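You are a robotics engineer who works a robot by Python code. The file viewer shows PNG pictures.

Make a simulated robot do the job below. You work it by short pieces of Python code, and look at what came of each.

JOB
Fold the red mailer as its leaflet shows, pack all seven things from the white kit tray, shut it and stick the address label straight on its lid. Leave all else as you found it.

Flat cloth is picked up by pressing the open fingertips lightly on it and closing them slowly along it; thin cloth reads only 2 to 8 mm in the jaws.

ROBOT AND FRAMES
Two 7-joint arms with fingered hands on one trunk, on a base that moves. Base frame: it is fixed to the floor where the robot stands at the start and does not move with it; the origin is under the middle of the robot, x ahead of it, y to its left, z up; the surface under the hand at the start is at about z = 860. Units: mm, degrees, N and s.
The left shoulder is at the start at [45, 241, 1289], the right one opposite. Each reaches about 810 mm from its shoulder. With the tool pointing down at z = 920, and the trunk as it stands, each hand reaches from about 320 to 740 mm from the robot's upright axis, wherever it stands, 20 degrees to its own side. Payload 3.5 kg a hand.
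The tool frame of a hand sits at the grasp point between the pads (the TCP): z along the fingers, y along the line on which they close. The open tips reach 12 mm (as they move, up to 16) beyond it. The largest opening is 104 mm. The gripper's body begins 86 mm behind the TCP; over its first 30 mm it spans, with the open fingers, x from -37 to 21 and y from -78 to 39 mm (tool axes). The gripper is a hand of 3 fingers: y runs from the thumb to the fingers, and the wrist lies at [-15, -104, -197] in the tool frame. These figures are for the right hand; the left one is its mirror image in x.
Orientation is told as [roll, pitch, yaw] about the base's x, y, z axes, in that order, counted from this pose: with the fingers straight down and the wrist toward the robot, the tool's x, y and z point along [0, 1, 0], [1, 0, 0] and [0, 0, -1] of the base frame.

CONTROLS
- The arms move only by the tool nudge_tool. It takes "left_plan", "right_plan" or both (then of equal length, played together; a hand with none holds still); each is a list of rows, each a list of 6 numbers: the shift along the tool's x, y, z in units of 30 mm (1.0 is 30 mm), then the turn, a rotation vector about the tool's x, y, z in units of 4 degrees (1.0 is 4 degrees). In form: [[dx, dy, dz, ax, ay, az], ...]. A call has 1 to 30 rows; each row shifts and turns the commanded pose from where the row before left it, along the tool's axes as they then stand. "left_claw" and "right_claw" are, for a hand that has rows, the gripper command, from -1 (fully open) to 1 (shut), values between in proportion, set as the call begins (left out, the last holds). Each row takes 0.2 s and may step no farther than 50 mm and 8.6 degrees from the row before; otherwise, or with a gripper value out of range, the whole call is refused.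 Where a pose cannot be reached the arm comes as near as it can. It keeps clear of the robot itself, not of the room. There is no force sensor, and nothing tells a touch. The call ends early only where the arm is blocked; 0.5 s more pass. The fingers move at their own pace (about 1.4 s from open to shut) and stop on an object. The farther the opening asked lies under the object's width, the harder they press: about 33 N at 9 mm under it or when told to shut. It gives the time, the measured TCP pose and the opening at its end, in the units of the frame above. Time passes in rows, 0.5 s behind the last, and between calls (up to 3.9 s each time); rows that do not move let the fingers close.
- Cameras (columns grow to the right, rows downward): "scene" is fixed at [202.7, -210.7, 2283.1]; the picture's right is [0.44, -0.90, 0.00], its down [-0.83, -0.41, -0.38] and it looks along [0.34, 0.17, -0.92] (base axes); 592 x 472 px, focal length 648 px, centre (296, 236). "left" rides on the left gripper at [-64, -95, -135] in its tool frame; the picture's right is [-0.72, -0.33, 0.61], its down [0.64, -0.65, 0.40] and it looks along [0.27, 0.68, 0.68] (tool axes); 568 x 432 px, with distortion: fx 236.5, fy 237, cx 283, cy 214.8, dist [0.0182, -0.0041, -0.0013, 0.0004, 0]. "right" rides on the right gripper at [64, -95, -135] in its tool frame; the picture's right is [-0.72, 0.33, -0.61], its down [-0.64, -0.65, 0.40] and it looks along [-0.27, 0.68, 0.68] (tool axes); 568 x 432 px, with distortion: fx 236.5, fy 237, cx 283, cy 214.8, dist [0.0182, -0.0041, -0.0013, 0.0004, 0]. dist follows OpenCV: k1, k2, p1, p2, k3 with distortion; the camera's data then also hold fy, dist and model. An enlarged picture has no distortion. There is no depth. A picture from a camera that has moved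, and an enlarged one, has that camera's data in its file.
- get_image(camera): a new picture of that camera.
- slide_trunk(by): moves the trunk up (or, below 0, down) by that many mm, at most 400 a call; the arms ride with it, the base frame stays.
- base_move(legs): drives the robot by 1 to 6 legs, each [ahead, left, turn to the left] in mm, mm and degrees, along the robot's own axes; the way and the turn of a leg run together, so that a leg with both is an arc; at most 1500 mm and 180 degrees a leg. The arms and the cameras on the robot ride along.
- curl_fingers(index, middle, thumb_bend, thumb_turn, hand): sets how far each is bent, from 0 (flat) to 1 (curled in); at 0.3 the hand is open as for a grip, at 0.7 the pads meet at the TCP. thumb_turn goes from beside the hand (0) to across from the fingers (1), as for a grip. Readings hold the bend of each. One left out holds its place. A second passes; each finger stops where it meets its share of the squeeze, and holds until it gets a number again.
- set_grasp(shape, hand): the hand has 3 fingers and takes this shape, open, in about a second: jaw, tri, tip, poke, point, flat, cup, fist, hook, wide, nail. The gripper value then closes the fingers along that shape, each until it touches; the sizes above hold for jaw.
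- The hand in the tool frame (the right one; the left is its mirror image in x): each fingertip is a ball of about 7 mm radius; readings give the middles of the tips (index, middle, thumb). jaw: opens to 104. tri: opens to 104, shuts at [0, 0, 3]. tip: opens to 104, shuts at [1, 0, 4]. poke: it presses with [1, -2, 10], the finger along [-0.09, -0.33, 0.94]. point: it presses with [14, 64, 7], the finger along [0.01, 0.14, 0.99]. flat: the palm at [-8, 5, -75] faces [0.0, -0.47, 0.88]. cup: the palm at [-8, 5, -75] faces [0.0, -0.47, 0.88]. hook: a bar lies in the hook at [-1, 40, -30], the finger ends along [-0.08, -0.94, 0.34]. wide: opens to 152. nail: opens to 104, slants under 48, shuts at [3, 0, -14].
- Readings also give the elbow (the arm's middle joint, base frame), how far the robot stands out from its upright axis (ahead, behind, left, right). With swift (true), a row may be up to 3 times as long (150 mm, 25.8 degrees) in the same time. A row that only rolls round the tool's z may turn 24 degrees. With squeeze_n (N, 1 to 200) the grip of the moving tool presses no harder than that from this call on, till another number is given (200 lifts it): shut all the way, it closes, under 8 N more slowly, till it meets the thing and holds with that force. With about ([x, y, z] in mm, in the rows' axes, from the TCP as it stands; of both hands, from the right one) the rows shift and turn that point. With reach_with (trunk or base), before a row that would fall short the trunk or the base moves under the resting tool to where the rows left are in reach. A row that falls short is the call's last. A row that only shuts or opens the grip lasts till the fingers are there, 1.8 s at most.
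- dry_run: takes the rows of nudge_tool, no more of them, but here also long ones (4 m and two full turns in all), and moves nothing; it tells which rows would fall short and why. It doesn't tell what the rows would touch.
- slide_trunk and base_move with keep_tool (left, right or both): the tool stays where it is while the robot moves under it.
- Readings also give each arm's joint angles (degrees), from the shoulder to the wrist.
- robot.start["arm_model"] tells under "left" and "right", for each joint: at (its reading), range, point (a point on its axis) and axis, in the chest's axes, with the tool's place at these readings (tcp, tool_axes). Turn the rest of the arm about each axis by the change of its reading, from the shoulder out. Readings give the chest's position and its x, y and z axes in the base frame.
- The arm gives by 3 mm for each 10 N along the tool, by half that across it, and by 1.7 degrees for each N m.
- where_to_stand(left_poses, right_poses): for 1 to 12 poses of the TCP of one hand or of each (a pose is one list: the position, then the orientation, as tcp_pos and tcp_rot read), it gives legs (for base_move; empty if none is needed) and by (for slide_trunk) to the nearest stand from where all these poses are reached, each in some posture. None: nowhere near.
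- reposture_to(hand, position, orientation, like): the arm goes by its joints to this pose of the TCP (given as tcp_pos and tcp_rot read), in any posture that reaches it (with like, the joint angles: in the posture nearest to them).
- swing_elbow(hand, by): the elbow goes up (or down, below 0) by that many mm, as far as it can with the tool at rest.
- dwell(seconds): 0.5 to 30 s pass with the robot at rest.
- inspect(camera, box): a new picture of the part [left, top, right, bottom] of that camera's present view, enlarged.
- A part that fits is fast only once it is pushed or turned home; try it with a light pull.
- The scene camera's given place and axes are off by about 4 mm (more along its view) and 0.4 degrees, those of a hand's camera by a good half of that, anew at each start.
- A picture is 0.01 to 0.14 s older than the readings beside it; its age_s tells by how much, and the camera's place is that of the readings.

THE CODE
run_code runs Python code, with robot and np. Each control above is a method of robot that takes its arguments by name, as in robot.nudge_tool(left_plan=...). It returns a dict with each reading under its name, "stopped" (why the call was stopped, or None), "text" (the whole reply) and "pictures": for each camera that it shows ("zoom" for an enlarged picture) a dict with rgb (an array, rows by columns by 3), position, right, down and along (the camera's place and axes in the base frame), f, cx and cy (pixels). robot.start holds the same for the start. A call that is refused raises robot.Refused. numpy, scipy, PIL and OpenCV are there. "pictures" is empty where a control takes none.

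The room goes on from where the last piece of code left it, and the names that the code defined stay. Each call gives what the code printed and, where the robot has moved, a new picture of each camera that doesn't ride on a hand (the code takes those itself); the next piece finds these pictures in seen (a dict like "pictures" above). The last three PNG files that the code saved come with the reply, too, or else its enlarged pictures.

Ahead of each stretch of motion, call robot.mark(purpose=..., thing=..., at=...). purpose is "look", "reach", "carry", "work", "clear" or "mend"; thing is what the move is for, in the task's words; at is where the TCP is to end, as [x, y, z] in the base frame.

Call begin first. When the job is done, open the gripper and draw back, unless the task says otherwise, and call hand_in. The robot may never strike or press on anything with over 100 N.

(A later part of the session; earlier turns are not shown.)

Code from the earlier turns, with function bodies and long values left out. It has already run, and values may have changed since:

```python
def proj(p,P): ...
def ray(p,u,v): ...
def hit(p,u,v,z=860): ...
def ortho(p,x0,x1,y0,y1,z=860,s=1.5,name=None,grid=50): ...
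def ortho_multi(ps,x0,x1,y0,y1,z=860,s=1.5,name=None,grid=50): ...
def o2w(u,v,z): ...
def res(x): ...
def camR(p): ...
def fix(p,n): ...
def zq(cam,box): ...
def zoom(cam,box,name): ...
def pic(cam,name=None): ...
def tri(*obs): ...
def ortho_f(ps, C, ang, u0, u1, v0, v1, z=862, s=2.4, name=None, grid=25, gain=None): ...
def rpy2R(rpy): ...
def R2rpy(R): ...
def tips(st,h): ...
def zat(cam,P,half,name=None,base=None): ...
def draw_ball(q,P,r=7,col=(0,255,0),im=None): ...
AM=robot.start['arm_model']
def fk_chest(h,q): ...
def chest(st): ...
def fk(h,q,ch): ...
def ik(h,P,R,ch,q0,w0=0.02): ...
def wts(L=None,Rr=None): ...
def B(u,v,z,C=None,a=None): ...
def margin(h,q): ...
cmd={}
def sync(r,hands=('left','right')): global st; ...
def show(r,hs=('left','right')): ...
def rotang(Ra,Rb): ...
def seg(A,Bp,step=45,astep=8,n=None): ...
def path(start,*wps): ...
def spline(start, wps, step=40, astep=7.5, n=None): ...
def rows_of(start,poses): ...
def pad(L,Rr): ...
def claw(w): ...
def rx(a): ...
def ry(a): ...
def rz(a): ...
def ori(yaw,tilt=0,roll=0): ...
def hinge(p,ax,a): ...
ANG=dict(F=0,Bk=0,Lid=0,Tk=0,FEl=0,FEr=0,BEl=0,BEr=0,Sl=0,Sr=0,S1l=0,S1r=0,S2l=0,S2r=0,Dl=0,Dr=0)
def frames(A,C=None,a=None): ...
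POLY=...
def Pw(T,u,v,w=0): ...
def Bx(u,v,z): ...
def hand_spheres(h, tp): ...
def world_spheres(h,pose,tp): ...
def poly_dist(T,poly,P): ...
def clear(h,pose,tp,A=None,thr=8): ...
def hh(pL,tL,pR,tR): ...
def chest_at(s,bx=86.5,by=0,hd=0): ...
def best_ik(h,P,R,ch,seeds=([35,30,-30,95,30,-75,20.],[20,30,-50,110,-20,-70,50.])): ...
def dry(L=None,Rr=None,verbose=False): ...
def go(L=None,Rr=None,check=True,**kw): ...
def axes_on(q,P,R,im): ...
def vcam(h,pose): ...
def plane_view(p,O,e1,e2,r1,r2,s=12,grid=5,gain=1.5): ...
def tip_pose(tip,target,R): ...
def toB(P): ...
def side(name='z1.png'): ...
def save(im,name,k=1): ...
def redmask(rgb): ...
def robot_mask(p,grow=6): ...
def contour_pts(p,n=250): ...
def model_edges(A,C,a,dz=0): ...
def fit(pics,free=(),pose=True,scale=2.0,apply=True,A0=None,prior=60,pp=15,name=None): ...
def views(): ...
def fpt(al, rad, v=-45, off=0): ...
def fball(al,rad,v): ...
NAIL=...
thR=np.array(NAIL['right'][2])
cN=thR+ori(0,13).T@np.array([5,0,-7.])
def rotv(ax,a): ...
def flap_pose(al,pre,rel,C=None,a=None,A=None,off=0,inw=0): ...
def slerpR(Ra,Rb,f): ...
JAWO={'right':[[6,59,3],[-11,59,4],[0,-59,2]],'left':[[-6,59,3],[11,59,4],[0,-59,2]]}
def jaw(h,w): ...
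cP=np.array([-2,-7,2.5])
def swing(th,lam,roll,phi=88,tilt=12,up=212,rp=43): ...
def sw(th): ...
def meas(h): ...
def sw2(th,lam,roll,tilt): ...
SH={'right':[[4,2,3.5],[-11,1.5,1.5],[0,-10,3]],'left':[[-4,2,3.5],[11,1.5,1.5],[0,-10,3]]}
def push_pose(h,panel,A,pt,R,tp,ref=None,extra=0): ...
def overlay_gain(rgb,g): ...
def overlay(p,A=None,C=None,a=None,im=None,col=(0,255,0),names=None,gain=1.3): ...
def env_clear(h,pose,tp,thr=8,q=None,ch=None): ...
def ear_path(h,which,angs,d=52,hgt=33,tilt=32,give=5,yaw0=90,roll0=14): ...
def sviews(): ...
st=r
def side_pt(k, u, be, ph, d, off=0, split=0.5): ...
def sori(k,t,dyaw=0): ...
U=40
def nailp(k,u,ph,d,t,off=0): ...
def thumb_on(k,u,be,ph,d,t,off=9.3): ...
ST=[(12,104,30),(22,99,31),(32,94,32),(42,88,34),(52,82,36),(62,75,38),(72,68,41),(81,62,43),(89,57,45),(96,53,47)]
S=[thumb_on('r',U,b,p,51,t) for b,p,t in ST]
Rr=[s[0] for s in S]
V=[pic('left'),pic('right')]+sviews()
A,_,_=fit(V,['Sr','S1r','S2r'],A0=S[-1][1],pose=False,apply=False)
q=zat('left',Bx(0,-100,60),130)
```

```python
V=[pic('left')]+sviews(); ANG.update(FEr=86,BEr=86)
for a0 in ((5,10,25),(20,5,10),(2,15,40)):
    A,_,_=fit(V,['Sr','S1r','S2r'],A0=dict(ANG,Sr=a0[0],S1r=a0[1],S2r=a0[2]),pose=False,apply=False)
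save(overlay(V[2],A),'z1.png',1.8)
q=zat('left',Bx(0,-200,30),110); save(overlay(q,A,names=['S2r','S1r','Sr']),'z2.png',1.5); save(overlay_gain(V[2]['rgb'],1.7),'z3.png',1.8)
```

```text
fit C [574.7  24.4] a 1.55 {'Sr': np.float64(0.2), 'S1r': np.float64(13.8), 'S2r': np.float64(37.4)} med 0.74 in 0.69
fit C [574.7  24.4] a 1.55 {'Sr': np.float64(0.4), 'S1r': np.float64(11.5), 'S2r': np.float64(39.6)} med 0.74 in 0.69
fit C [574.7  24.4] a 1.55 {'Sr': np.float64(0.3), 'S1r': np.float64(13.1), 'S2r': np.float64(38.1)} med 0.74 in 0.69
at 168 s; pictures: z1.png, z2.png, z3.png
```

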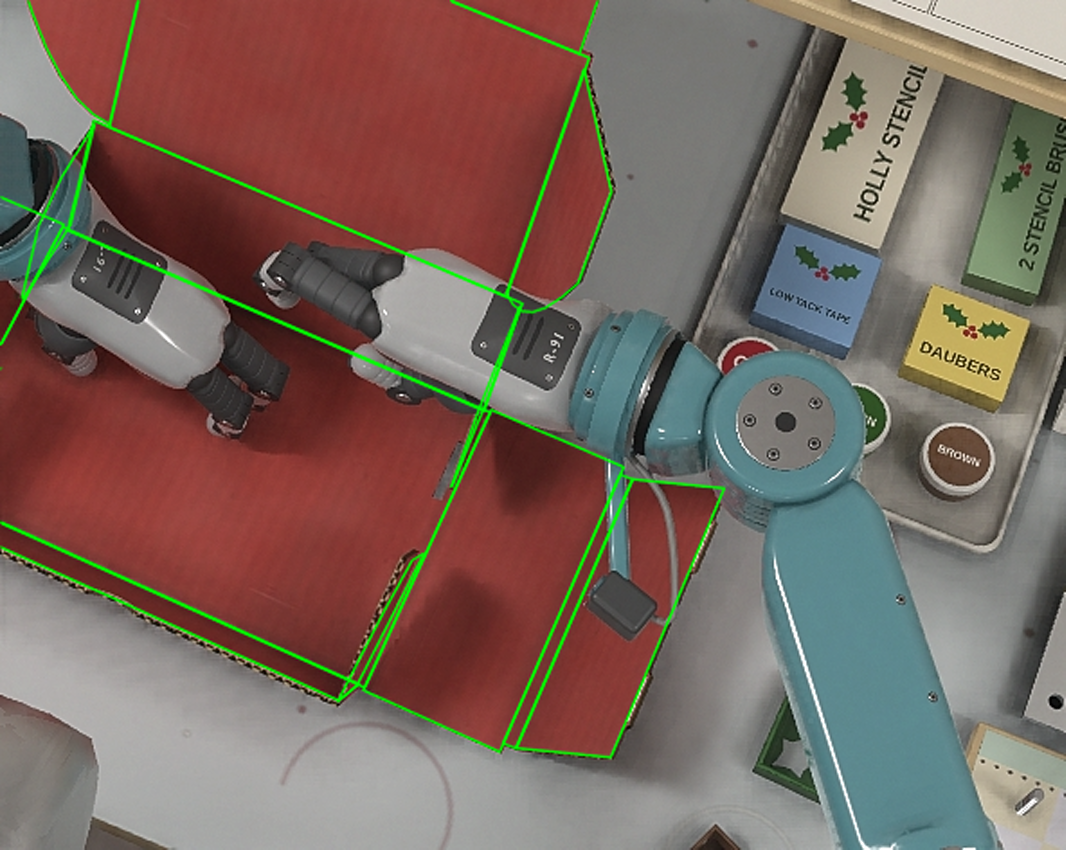

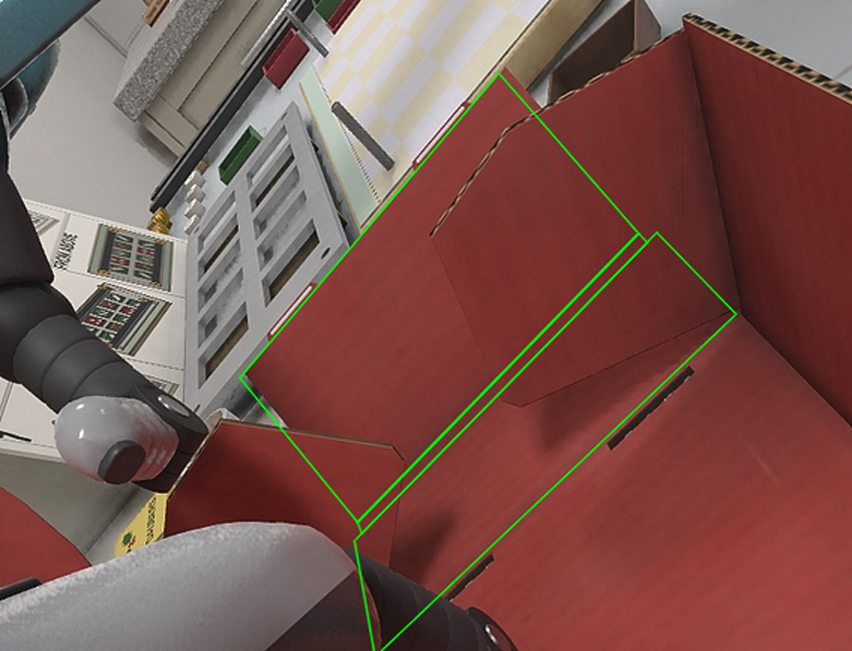

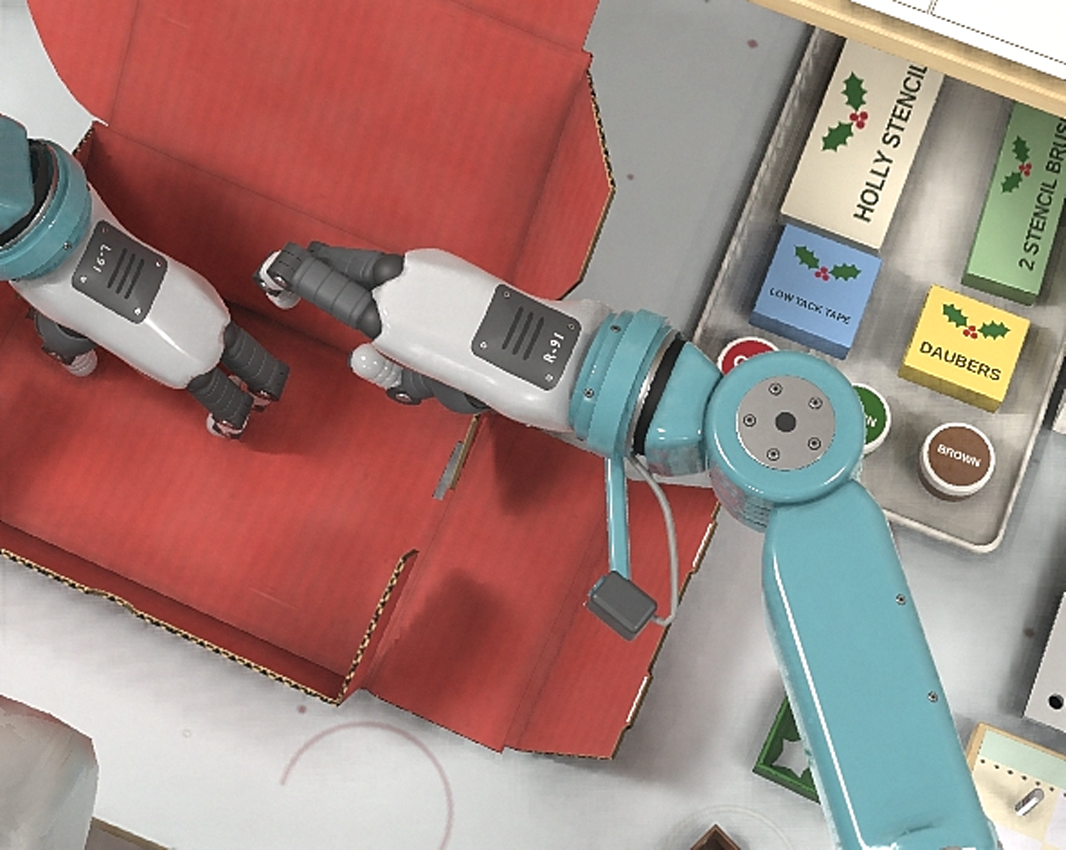

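```python
ANG.update(Sr=0,S1r=13,S2r=38)
TJ={'right':np.array([0,-58.5,2.0]),'left':np.array([0,-58.5,2.0])}
def thumbJ(k,u,v,z,t,th=None):
    s=1 if k=='l' else -1; return tip_pose(TJ['left' if k=='l' else 'right'] if th is None else th,Bx(u,s*v,z),sori(k,t))
def wall_vz(be,rad,off=8.3):
    b=np.radians(be); return 116+rad*np.cos(b)+off*np.sin(b),1.1+rad*np.sin(b)-off*np.cos(b)
U=12
pa=thumbJ('r',U,246,82,48)
Rr=spline(cmd['right'],[tip_pose(thR,Bx(30,-130,122),sori('r',47)),pa],step=45)
print([clear('right',p,NAIL['right'],thr=8) for p in Rr])
robot.mark(purpose='mend',thing='red mailer, right side wall',at=list(pa[0]))
go(None,Rr,rc=claw(100)); r=robot.set_grasp(shape='jaw',hand='right'); st=r
Rr=spline(cmd['right'],[thumbJ('r',U,256,50,48),thumbJ('r',U,246,18,48),thumbJ('r',U,222,10,48),thumbJ('r',U,205,10,48)],step=22)
for p in Rr: print(toB(p[0]+p[1]@TJ['right']).round(),clear('right',p,JAWO['right'],thr=4),'|',env_clear('right',p,JAWO['right'],10))
Rr+=[thumbJ('r',U,v,z,48) for v,z in ((198,12),(191,14),(183,17),(175,21))]
go(None,Rr,rc=-1); print(toB(tips(st,'right'))[2],st['left_tcp_pos'])
V=[pic('left')]+sviews()
A,_,_=fit(V,['Sr','S1r','S2r'],A0=dict(ANG,Sr=32),pose=False,apply=False)
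save(overlay(pic('right'),A,names=['S2r','S1r','Sr']),'z1.png',1.5)
q=zat('left',Bx(0,-170,60),130); save(overlay(q,A,names=['S2r','S1r','Sr']),'z2.png',1.5)
```

```text
['', '', '', '']
t 169.0 stopped: None
right [591.6, -183.3, 987.7] [-0.1, -48.1, 91.7] err [-0.7  0.2  0.9] [ 0.1 -0.1  0.1] w 95.3 nail [0.32, 0.93, 0.33, 0.97] 
   tips [[0.1, 55.4, 3.3], [-9.1, -3.7, -46.4], [0.7, -56.9, 2.8]] q [33.3, 52.7, -40.8, 85.3, 145.6, -71.5, -97.0] elb [346.4, -469.3, 1095.8]
[  12. -255.   61.]  | 
[  12. -255.   39.]  | 
[  12. -247.   19.]  | 
[  12. -227.   10.] table-tipT:3.1 | board-cam:8.3
[  12. -205.   10.] S2r-thumb:2.1 S2r-tipT:-2.1 table-tipT:2.6 | 
t 172.4 stopped: None
right [589.8, -118.3, 926.9] [0.0, -46.7, 91.4] err [-0.6 -5.8  1.1] [-1.3 -0.  -0.2] w 101.7 jaw [0.31, 0.3, 0.16, 0.97] 
   tips [[6.4, 57.9, 3.1], [-10.8, 58.9, 3.7], [-0.5, -69.6, -1.9]] q [33.1, 43.3, -46.9, 82.1, 139.3, -64.3, -100.1] elb [357.0, -430.5, 1062.8]
[  11.64 -192.2    17.55] [588.1, 60.5, 873.9]
fit C [574.7  24.4] a 1.55 {'Sr': np.float64(11.1), 'S1r': np.float64(40.4), 'S2r': np.float64(37.3)} med 2.47 in 0.46
at 174 s; pictures: scene, z1.png, z2.png
```

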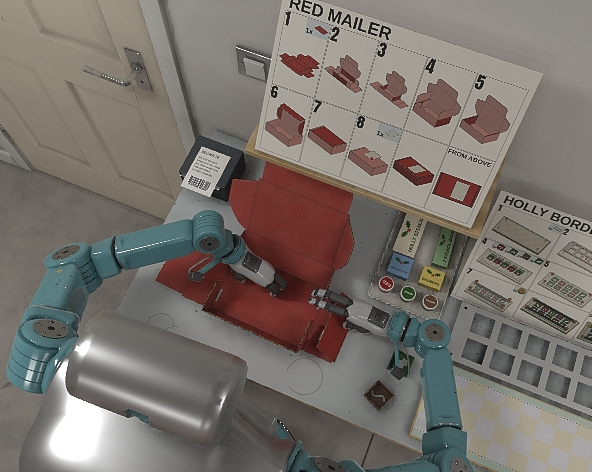

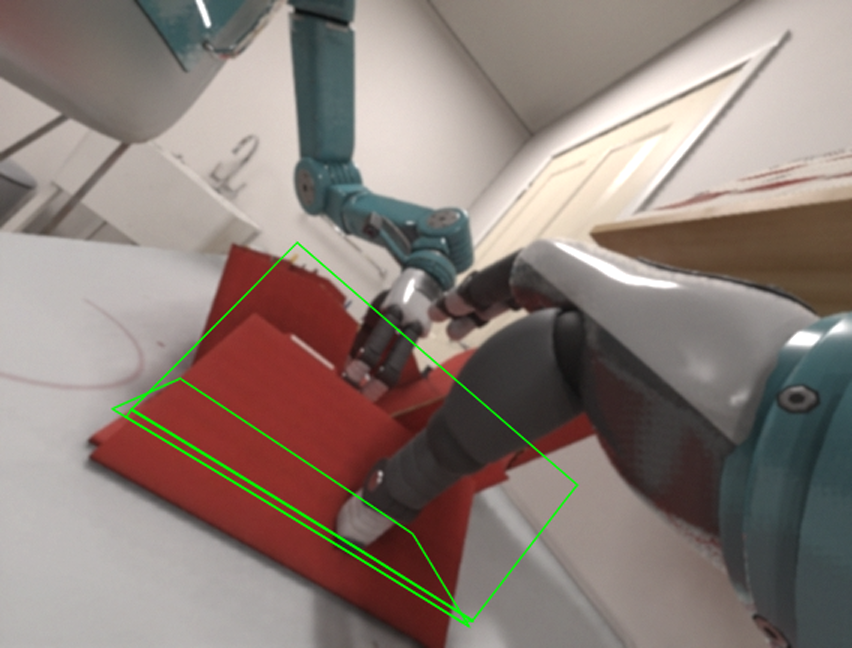

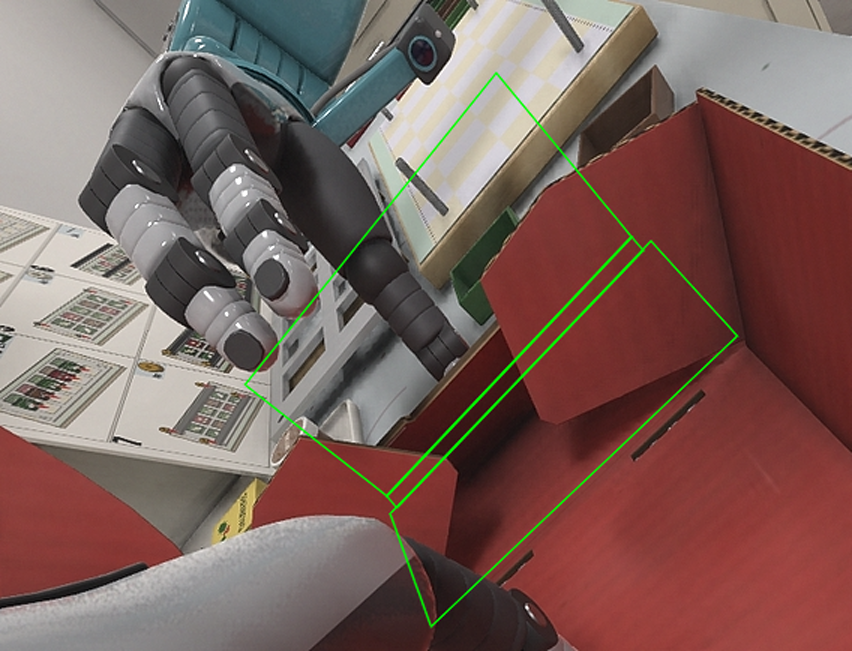

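```python
Rr=[thumbJ('r',U,v,z,t) for v,z,t in ((190,18,47),(207,22,44),(222,34,38),(230,52,31),(232,70,24))]
robot.mark(purpose='mend',thing='red mailer, right side wall',at=list(Rr[-1][0]))
go(None,Rr); print(toB(tips(st,'right'))[2],st['left_tcp_pos'])
V=[pic('left'),pic('right')]+sviews()
A,_,_=fit(V[2:],['Bk','F','S2r'],A0=dict(ANG,S1r=10,S2r=65))
A,_,_=fit(V,['S1r','S2r'],pose=False)
save(overlay(V[1]),'z1.png',1.5)
q=zat('left',Bx(0,-170,60),130); save(overlay(q,names=['S2r','S1r','Sr','FEr','BEr']),'z2.png',1.5); save(overlay(V[3]),'z3.png',1.7)
```

```text
t 176.1 stopped: None
right [590.2, -153.3, 955.7] [0.0, -23.9, 91.6] err [-1.3  1.3  0.1] [-0.1 -0.   0. ] w 95.4 jaw [0.31, 0.3, 0.35, 0.97] 
   tips [[6.1, 58.4, 2.9], [-10.8, 58.9, 3.7], [0.0, -58.6, 0.4]] q [46.4, 54.9, -55.6, 98.5, 121.4, -57.9, -75.2] elb [375.1, -470.8, 1127.3]
[  10.77 -231.5    71.59] [588.7, 61.0, 874.2]
fit C [575.2  30.9] a 1.65 {'Bk': np.float64(57.0), 'F': np.float64(69.2), 'S2r': np.float64(59.4)} med 0.27 in 0.88
fit C [575.2  30.9] a 1.65 {'S1r': np.float64(4.9), 'S2r': np.float64(64.7)} med 0.76 in 0.75
at 182 s; pictures: scene, z1.png, z2.png, z3.png
```

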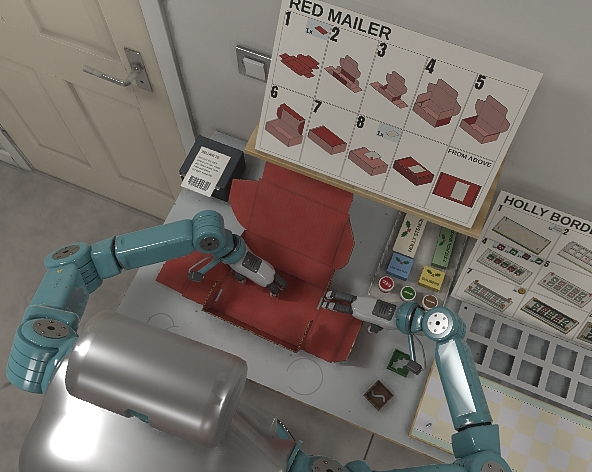

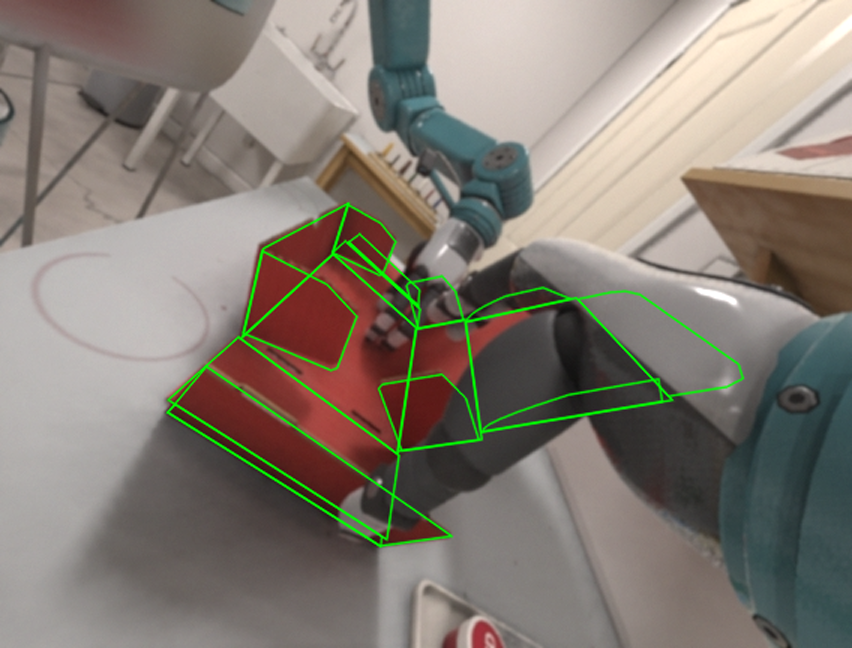

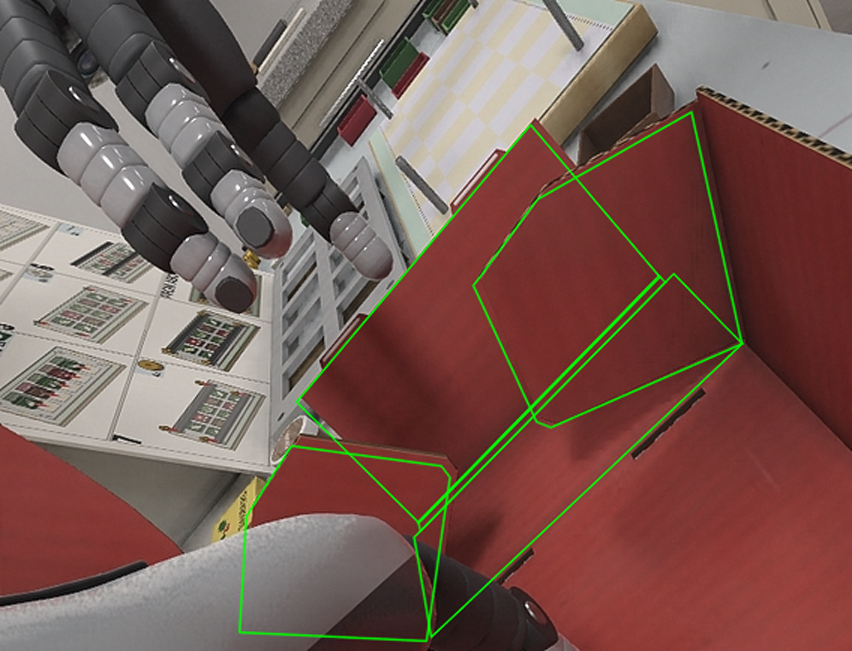

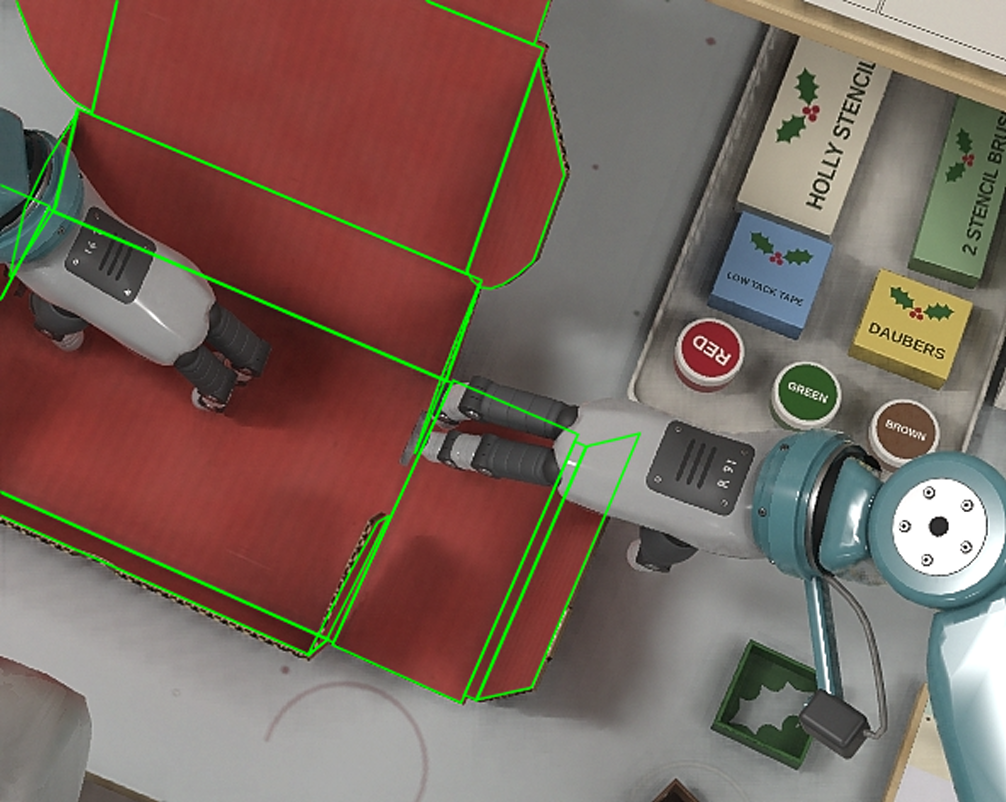

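```python
q=zat('right',Bx(-72,-190,4),30); save(overlay_gain(q['rgb'],2.2),'z1.png',1.6)
q2=zat('scene',Bx(-72,-190,10),30); save(overlay_gain(q2['rgb'],2.0),'z2.png',1.6)
q3=zat('left',Bx(0,-188,4),36); save(overlay_gain(q3['rgb'],2.0),'z3.png',1.6)
```

```text
at 189 s; pictures: z1.png, z2.png, z3.png
```

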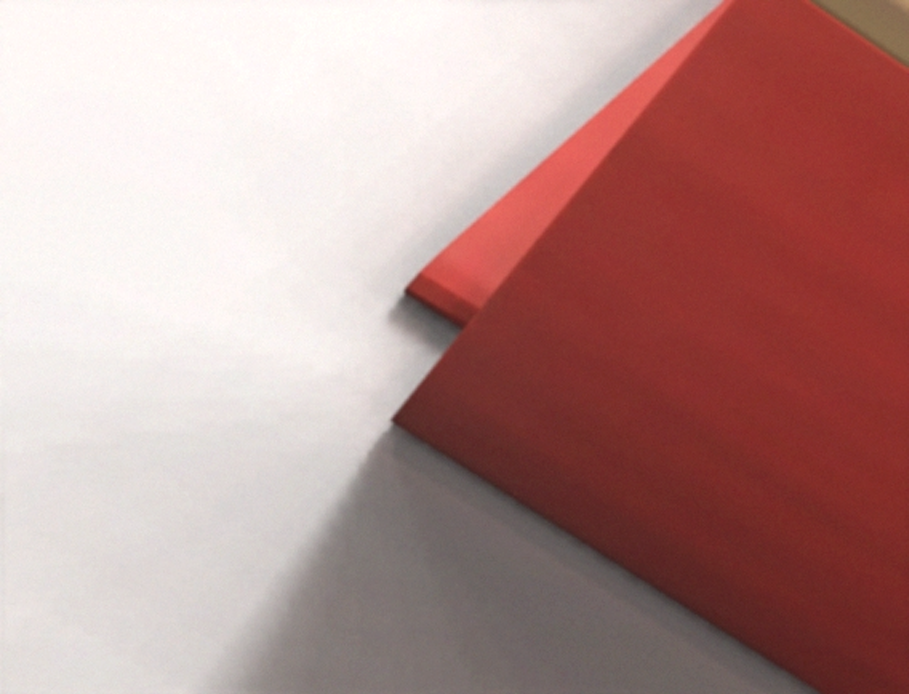

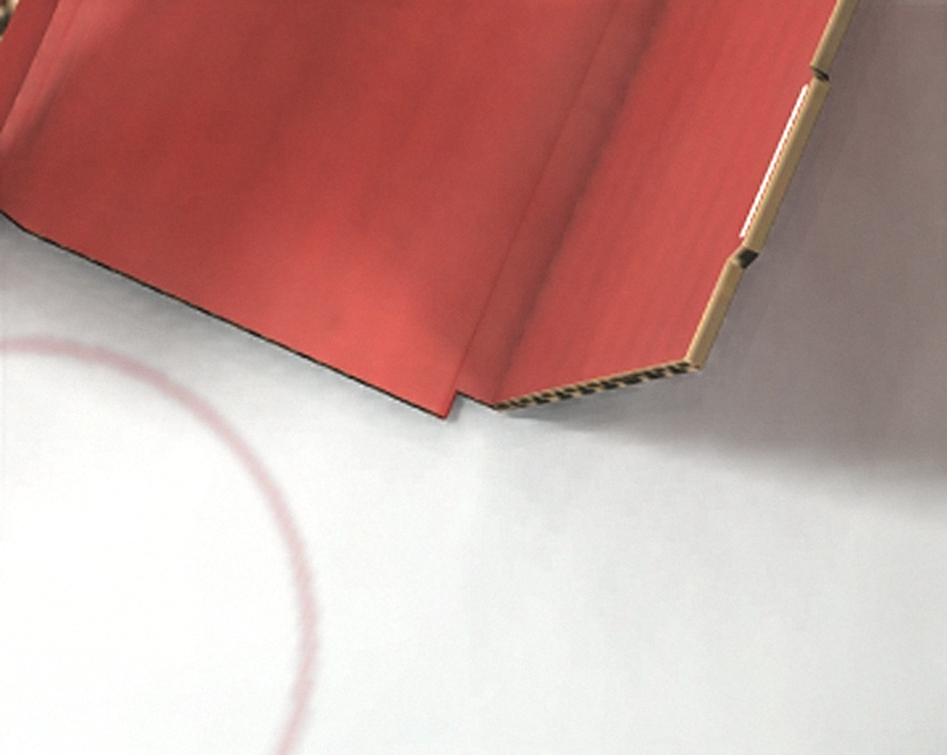

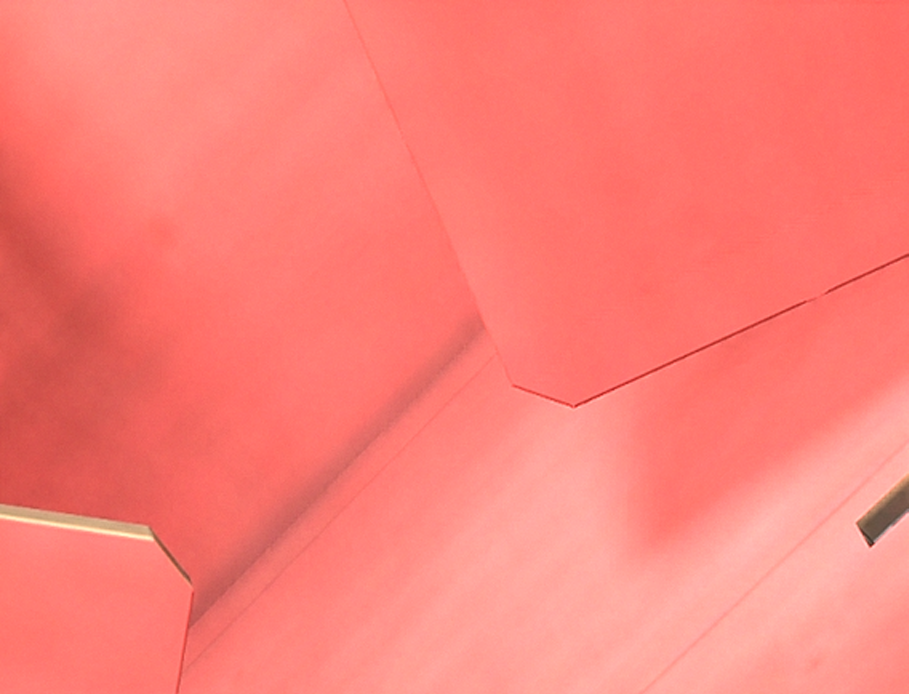

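```python
import inspect as _i
ps=pic('scene'); save(ps['rgb'],'s.png',2)
pl=pic('left'); save(pl['rgb'],'l.png',2)
pr=pic('right'); save(pr['rgb'],'r.png',2)
print(POLY)
```

```text
{'base': [(-74.3, -116), (74.3, -116), (74.3, 116), (-74.3, 116)], 'F': [(-143, -113), (-74.3, -113), (-74.3, 113), (-143, 113)], 'Bk': [(74.3, -113), (143.7, -113), (143.7, 113), (74.3, 113)], 'Lid': [(143.7, -104.7), (288.3, -104.7), (288.3, 104.7), (143.7, 104.7)], 'Tk': [(288.3, -100), (328, -100), (343, -94), (351.7, -77), (351.7, 77), (343, 94), (328, 100), (288.3, 100)], 'FEl': [(-77.3, 113), (-77.3, 179), (-81, 182.5), (-125.5, 182.5), (-138, 157.5), (-141, 113)], 'BEl': [(77.8, 113), (77.8, 179), (81, 182.5), (125.8, 182.5), (138.5, 157.5), (141.3, 113)], 'Dl': [(145.5, 104.7), (147, 114), (152, 124), (161, 134.5), (173, 144.5), (189, 155), (207, 165), (261, 165), (281.5, 104.7)], 'Sl': [(-75.7, 116), (75.7, 116), (75.7, 185.6), (-75.7, 185.6)], 'S1l': [(-71.5, 185.6), (71.5, 185.6), (71.3, 192.3), (-71.3, 192.3)], 'S2l': [(-71.3, 192.3), (71.3, 192.3), (68.6, 259.3), (-68.6, 259.3)], 'FEr': [(-77.3, -113), (-77.3, -179), (-81, -182.5), (-125.5, -182.5), (-138, -157.5), (-141, -113)], 'BEr': [(77.8, -113), (77.8, -179), (81, -182.5), (125.8, -182.5), (138.5, -157.5), (141.3, -113)], 'Dr': [(145.5, -104.7), (147, -114), (152, -124), (161, -134.5), (173, -144.5), (189, -155), (207, -165), (261, -165), (281.5, -104.7)], 'Sr': [(-75.7, -116), (75.7, -116), (75.7, -185.6), (-75.7, -185.6)], 'S1r': [(-71.5, -185.6), (71.5, -185.6), (71.3, -192.3), (-71.3, -192.3)], 'S2r': [(-71.3, -192.3), (71.3, -192.3), (68.6, -259.3), (-68.6, -259.3)]}
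at 193 s; pictures: s.png, l.png, r.png
```

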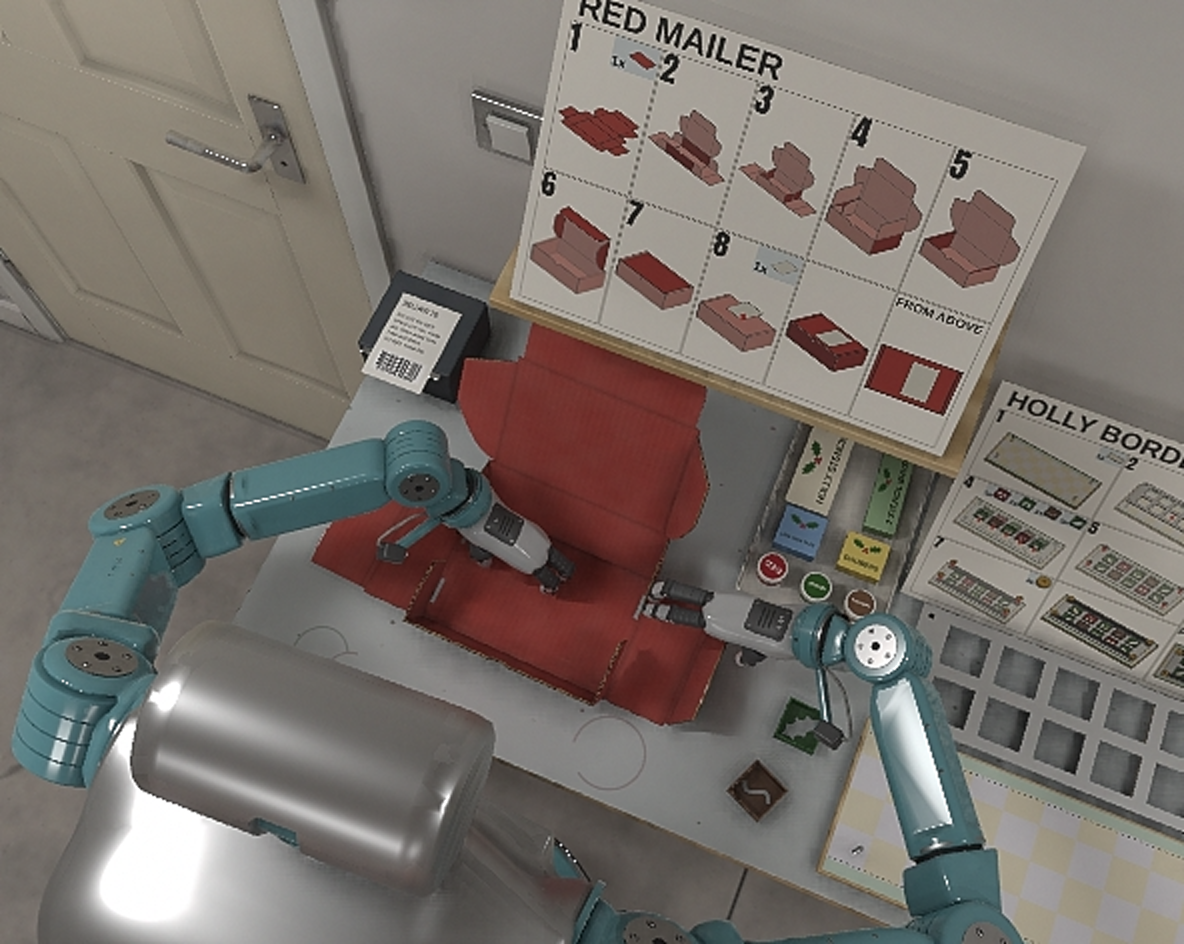

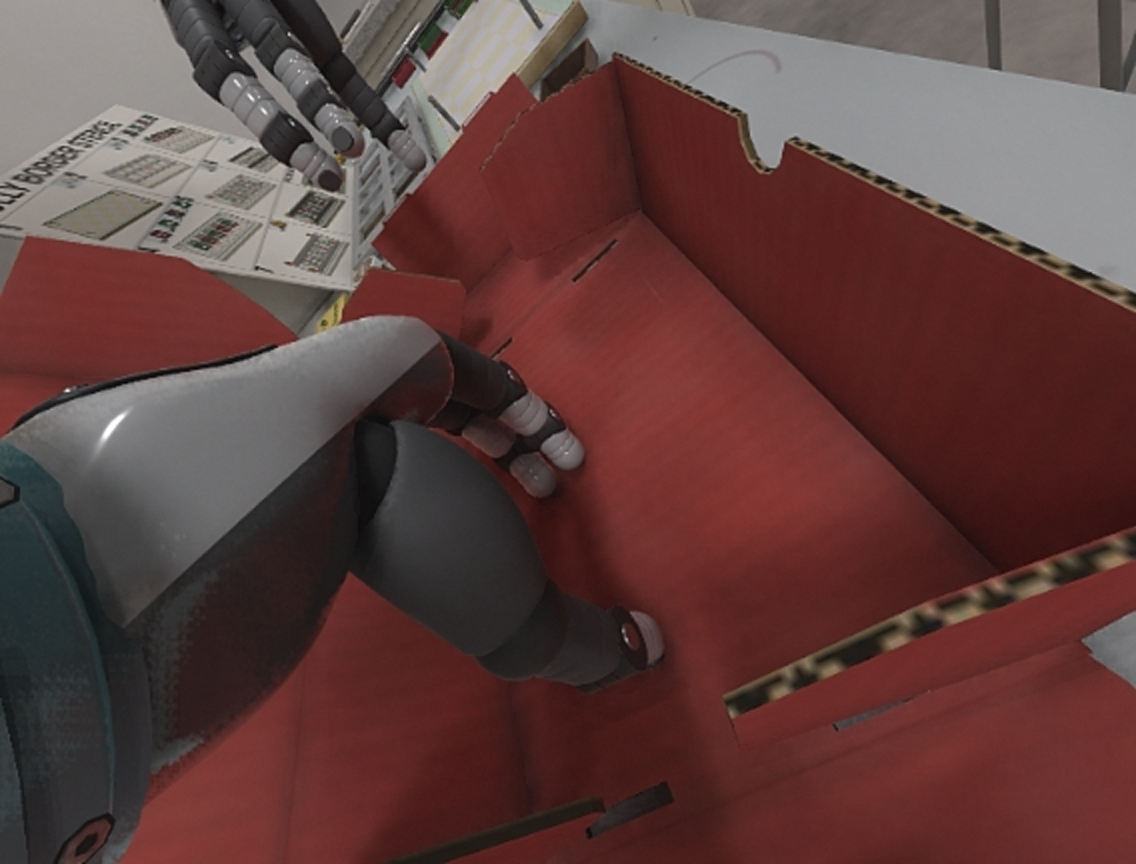

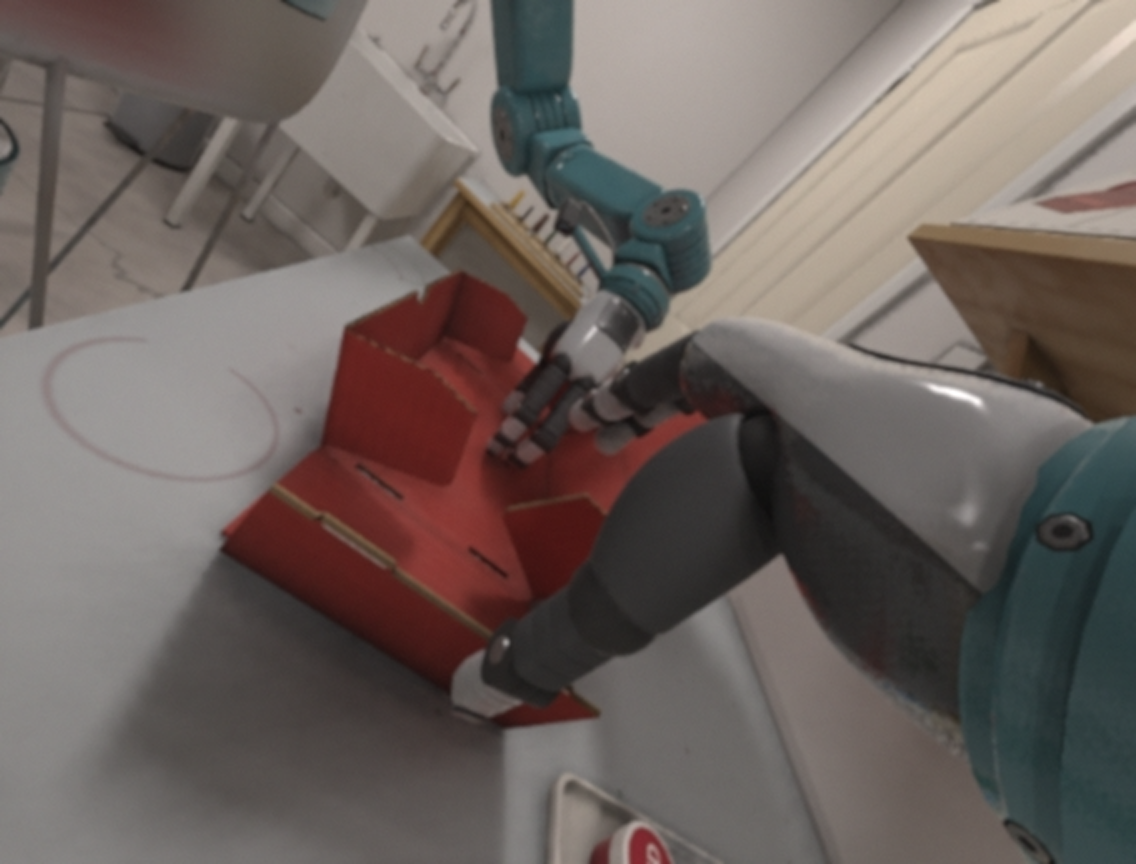

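```python
q=zq('scene',[255,0,545,231]); save(q['rgb'],'leaf.png',2)
q2=zq('scene',[270,230,420,380]); im=overlay(q2,ANG); save(np.array(im) if not isinstance(im,np.ndarray) else im,'o.png',2)
show(st)
```

```text
t 176.1 stopped: None
left [588.7, 61.0, 874.2] [0.2, -0.5, -84.5] err [ 2.5 -0.7  7.7] [ 0.2 -0.2  0.2] w 59.2 jaw [0.49, 0.5, 0.47, 1.0] 
   tips [[-5.3, 35.2, 2.7], [10.8, 33.8, 2.8], [0.2, -42.3, 1.4]] q [41.7, 30.8, -54.9, 100.6, 67.8, -66.1, -35.5] elb [406.2, 376.0, 1053.4]
right [590.2, -153.3, 955.7] [0.0, -23.9, 91.6] err [-1.3  1.3  0.1] [-0.1 -0.   0. ] w 95.4 jaw [0.31, 0.3, 0.35, 0.97] 
   tips [[6.1, 58.4, 2.9], [-10.8, 58.9, 3.7], [0.0, -58.6, 0.4]] q [46.4, 54.9, -55.6, 98.5, 121.4, -57.9, -75.2] elb [375.1, -470.8, 1127.3]
at 197 s; pictures: leaf.png, o.png
```

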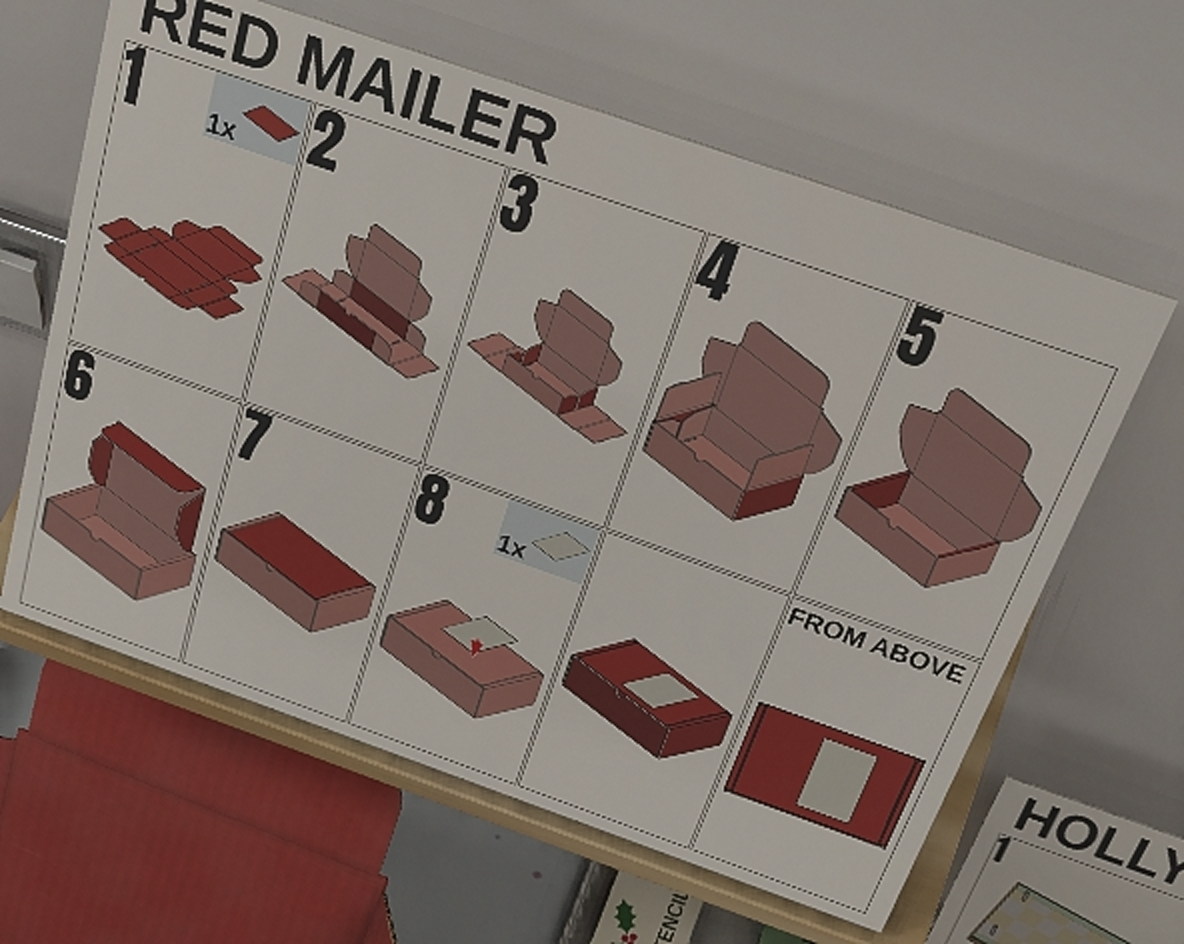

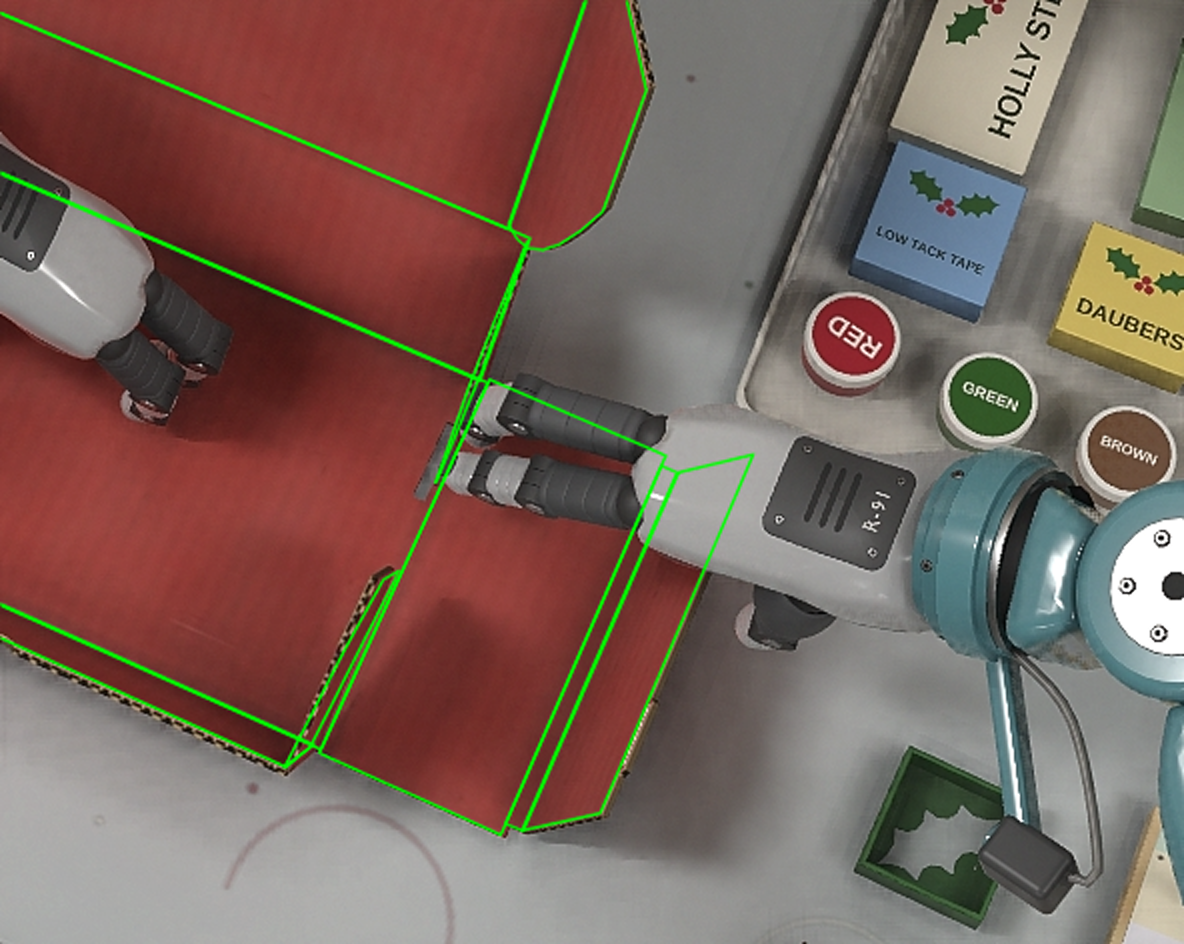

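```python
print(cP, cN, TJ, SH, JAWO)
def pinch_side(k,u,be,ph,d,t,s1=5):
    s=1 if k=='l' else -1; A=dict(ANG); A['S'+k]=be; A['S1'+k]=s1; A['S2'+k]=ph-s1
    P=Pw(frames(A)['S2'+k],u,s*(192.3+d),0.3); c=np.array([-2*(-s),-7,2.5])
    return tip_pose(c,P,sori(k,t)),A
tL=st['left_fingertips']; pL=meas('left'); ch=chest(st)
shut=[[6,0,3],[-11,0,3],[0,-15,2]]
q0=st['right_joint angles']
for be,ph,t in [(0,69.6,20),(15,68,10),(30,66,1),(45,64,-8),(60,62,-18),(75,60,-27),(90,58,-36),(97,57,-41)]:
    ps_,A=pinch_side('r',0,be,ph,44,t)
    q,e=best_ik('right',ps_[0],ps_[1],ch,seeds=(q0,)); q0=q
    print(be,toB(ps_[0]).round(0),q.round(0),round(e,1),hh(pL,tL,ps_,shut),'|',clear('right',ps_,shut,A,thr=5),'|',env_clear('right',ps_,shut,q=q))
print(AM['right']['range'])
```

```text
[-2.  -7.   2.5] [  0.6  -26.7   -6.95] {'right': array([  0. , -58.5,   2. ]), 'left': array([  0. , -58.5,   2. ])} {'right': [[4, 2, 3.5], [-11, 1.5, 1.5], [0, -10, 3]], 'left': [[-4, 2, 3.5], [11, 1.5, 1.5], [0, -10, 3]]} {'right': [[6, 59, 3], [-11, 59, 4], [0, -59, 2]], 'left': [[-6, 59, 3], [11, 59, 4], [0, -59, 2]]}
0 [  -2. -202.   47.] [ 43.  55. -58.  96. 118. -56. -79.] 0.0 (133, 'finger', 'finger') | S2r-tipI:-0.5 S2r-tipM:-0.5 S2r-tipT:-0.1 | 
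15 [  -2. -188.   68.] [ 51.  55. -62. 105. 104. -57. -60.] 0.0 (119, 'finger', 'finger') | S2r-tipI:-0.5 S2r-tipM:-0.5 S2r-tipT:-0.1 | 
30 [  -2. -170.   86.] [ 58.  50. -65. 109.  92. -63. -44.] 0.0 (103, 'finger', 'finger') | S2r-tipI:-0.5 S2r-tipM:-0.5 S2r-tipT:-0.1 | 
45 [  -2. -148.   98.] [ 64.  43. -69. 111.  84. -71. -31.] 0.0 (83, 'finger', 'finger') | S2r-tipI:-0.5 S2r-tipM:-0.5 S2r-tipT:-0.2 | 
60 [  -2. -123.  105.] [ 70.  34. -74. 109.  78. -80. -21.] 0.0 (59, 'finger', 'finger') | S2r-tipI:-0.6 S2r-tipM:-0.6 S2r-tipT:-0.2 | 
75 [ -2. -96. 105.] [ 74.  23. -79. 104.  75. -87. -14.] 0.0 (30, 'palm', 'finger') | S2r-tipI:-0.7 S2r-tipM:-0.7 S2r-tipT:-0.3 | 
90 [ -2. -71.  98.] [ 79.  13. -86.  95.  75. -90. -10.] 0.0 (-2, 'palm', 'finger') | S2r-tipI:-0.8 S2r-tipM:-0.8 S2r-tipT:-0.5 | 
97 [ -2. -60.  93.] [ 82.   8. -92.  90.  77. -91.  -9.] 0.0 (-17, 'palm', 'finger') | S2r-tipI:-0.9 S2r-tipM:-0.9 S2r-tipT:-0.5 | 
[[-66.0, 170.0], [-23.0, 147.0], [-147.0, 147.0], [2.0, 144.0], [-164.0, 164.0], [-115.0, 115.0], [-172.0, 172.0]]
at 197 s; pictures: none, as the robot has not moved
```

```python
pp,A=pinch_side('r',0,0,69.6,44,20)
zt_=pp[1][:,2]; yt_=pp[1][:,1]
# open jaw is centred about y=-1: keep the panel in its middle on the way in
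w1=(pp[0]-zt_*42-yt_*4,pp[1]); w2=(pp[0]-yt_*2,pp[1])
Rr=spline(cmd['right'],[w1,w2],step=14)
for i,p in enumerate(Rr):
    w=max(40,96-max(0,i)*12)
    print(i,toB(p[0]).round(0),w,clear('right',p,jaw('right',w),thr=8),'|',clear('right',p,jaw('right',40),thr=4),'|',env_clear('right',p,jaw('right',w)))
for be,ph,t in [(75,54,-16),(85,52,-21),(92,50,-24)]:
    ps_,A=pinch_side('r',0,be,ph,44,t); print(be,toB(ps_[0]).round(0),hh(pL,tL,ps_,shut),clear('right',ps_,shut,A,thr=5))
```

```text
0 [   4. -204.   94.] 96  |  | 
1 [  -0. -216.   90.] 84  |  | 
2 [  -2. -220.   85.] 72  |  | 
3 [  -2. -219.   76.] 60  |  | 
4 [  -2. -214.   63.] 48  |  | 
5 [  -2. -203.   47.] 40  |  | 
75 [  -2. -100.  109.] (43, 'palm', 'finger') S2r-tipI:-0.9 S2r-tipM:-0.9 S2r-tipT:-0.5
85 [ -2. -82. 106.] (23, 'palm', 'finger') S2r-tipI:-1.0 S2r-tipM:-1.0 S2r-tipT:-0.7
92 [ -2. -70. 103.] (10, 'palm', 'finger') S2r-tipI:-1.1 S2r-tipM:-1.1 S2r-tipT:-0.8
at 197 s; pictures: none, as the robot has not moved
```

```python
w2=(pp[0],pp[1]); w1=(pp[0]-zt_*40+yt_*0,pp[1])
Rr=spline(cmd['right'],[w1,w2],step=14)
robot.mark(purpose='reach',thing='right side flap of the red mailer',at=[float(x) for x in pp[0].round()])
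r=go(None,Rr,rc=claw(40))
pr=pic('right'); pl=pic('left')
save(overlay(pr,ANG,names=['Sr','S1r','S2r','FEr','BEr']),'r.png',2)
q=zat('left',Bx(0,-190,45),90,base=pl); save(overlay(q,ANG,names=['S2r']),'l.png',2)
print([toB(t).round(1) for t in tips(st,'right')])
```

```text
t 199.6 stopped: None
right [577.3, -169.7, 907.2] [0.1, -19.8, 91.6] err [-1.7  1.  -0.3] [-0.2  0.1 -0. ] w 38.8 jaw [0.56, 0.55, 0.55, 1.0] 
   tips [[5.9, 25.2, 3.8], [-11.4, 25.7, 4.1], [0.5, -25.8, 3.3]] q [42.2, 55.3, -56.8, 96.9, 117.3, -56.6, -78.3] elb [361.9, -472.7, 1115.9]
[array([  -9.6, -175.6,   52.2]), array([   7.7, -175. ,   52. ]), array([  -4.2, -223.7,   35.4])]
at 200 s; pictures: scene, r.png, l.png
```

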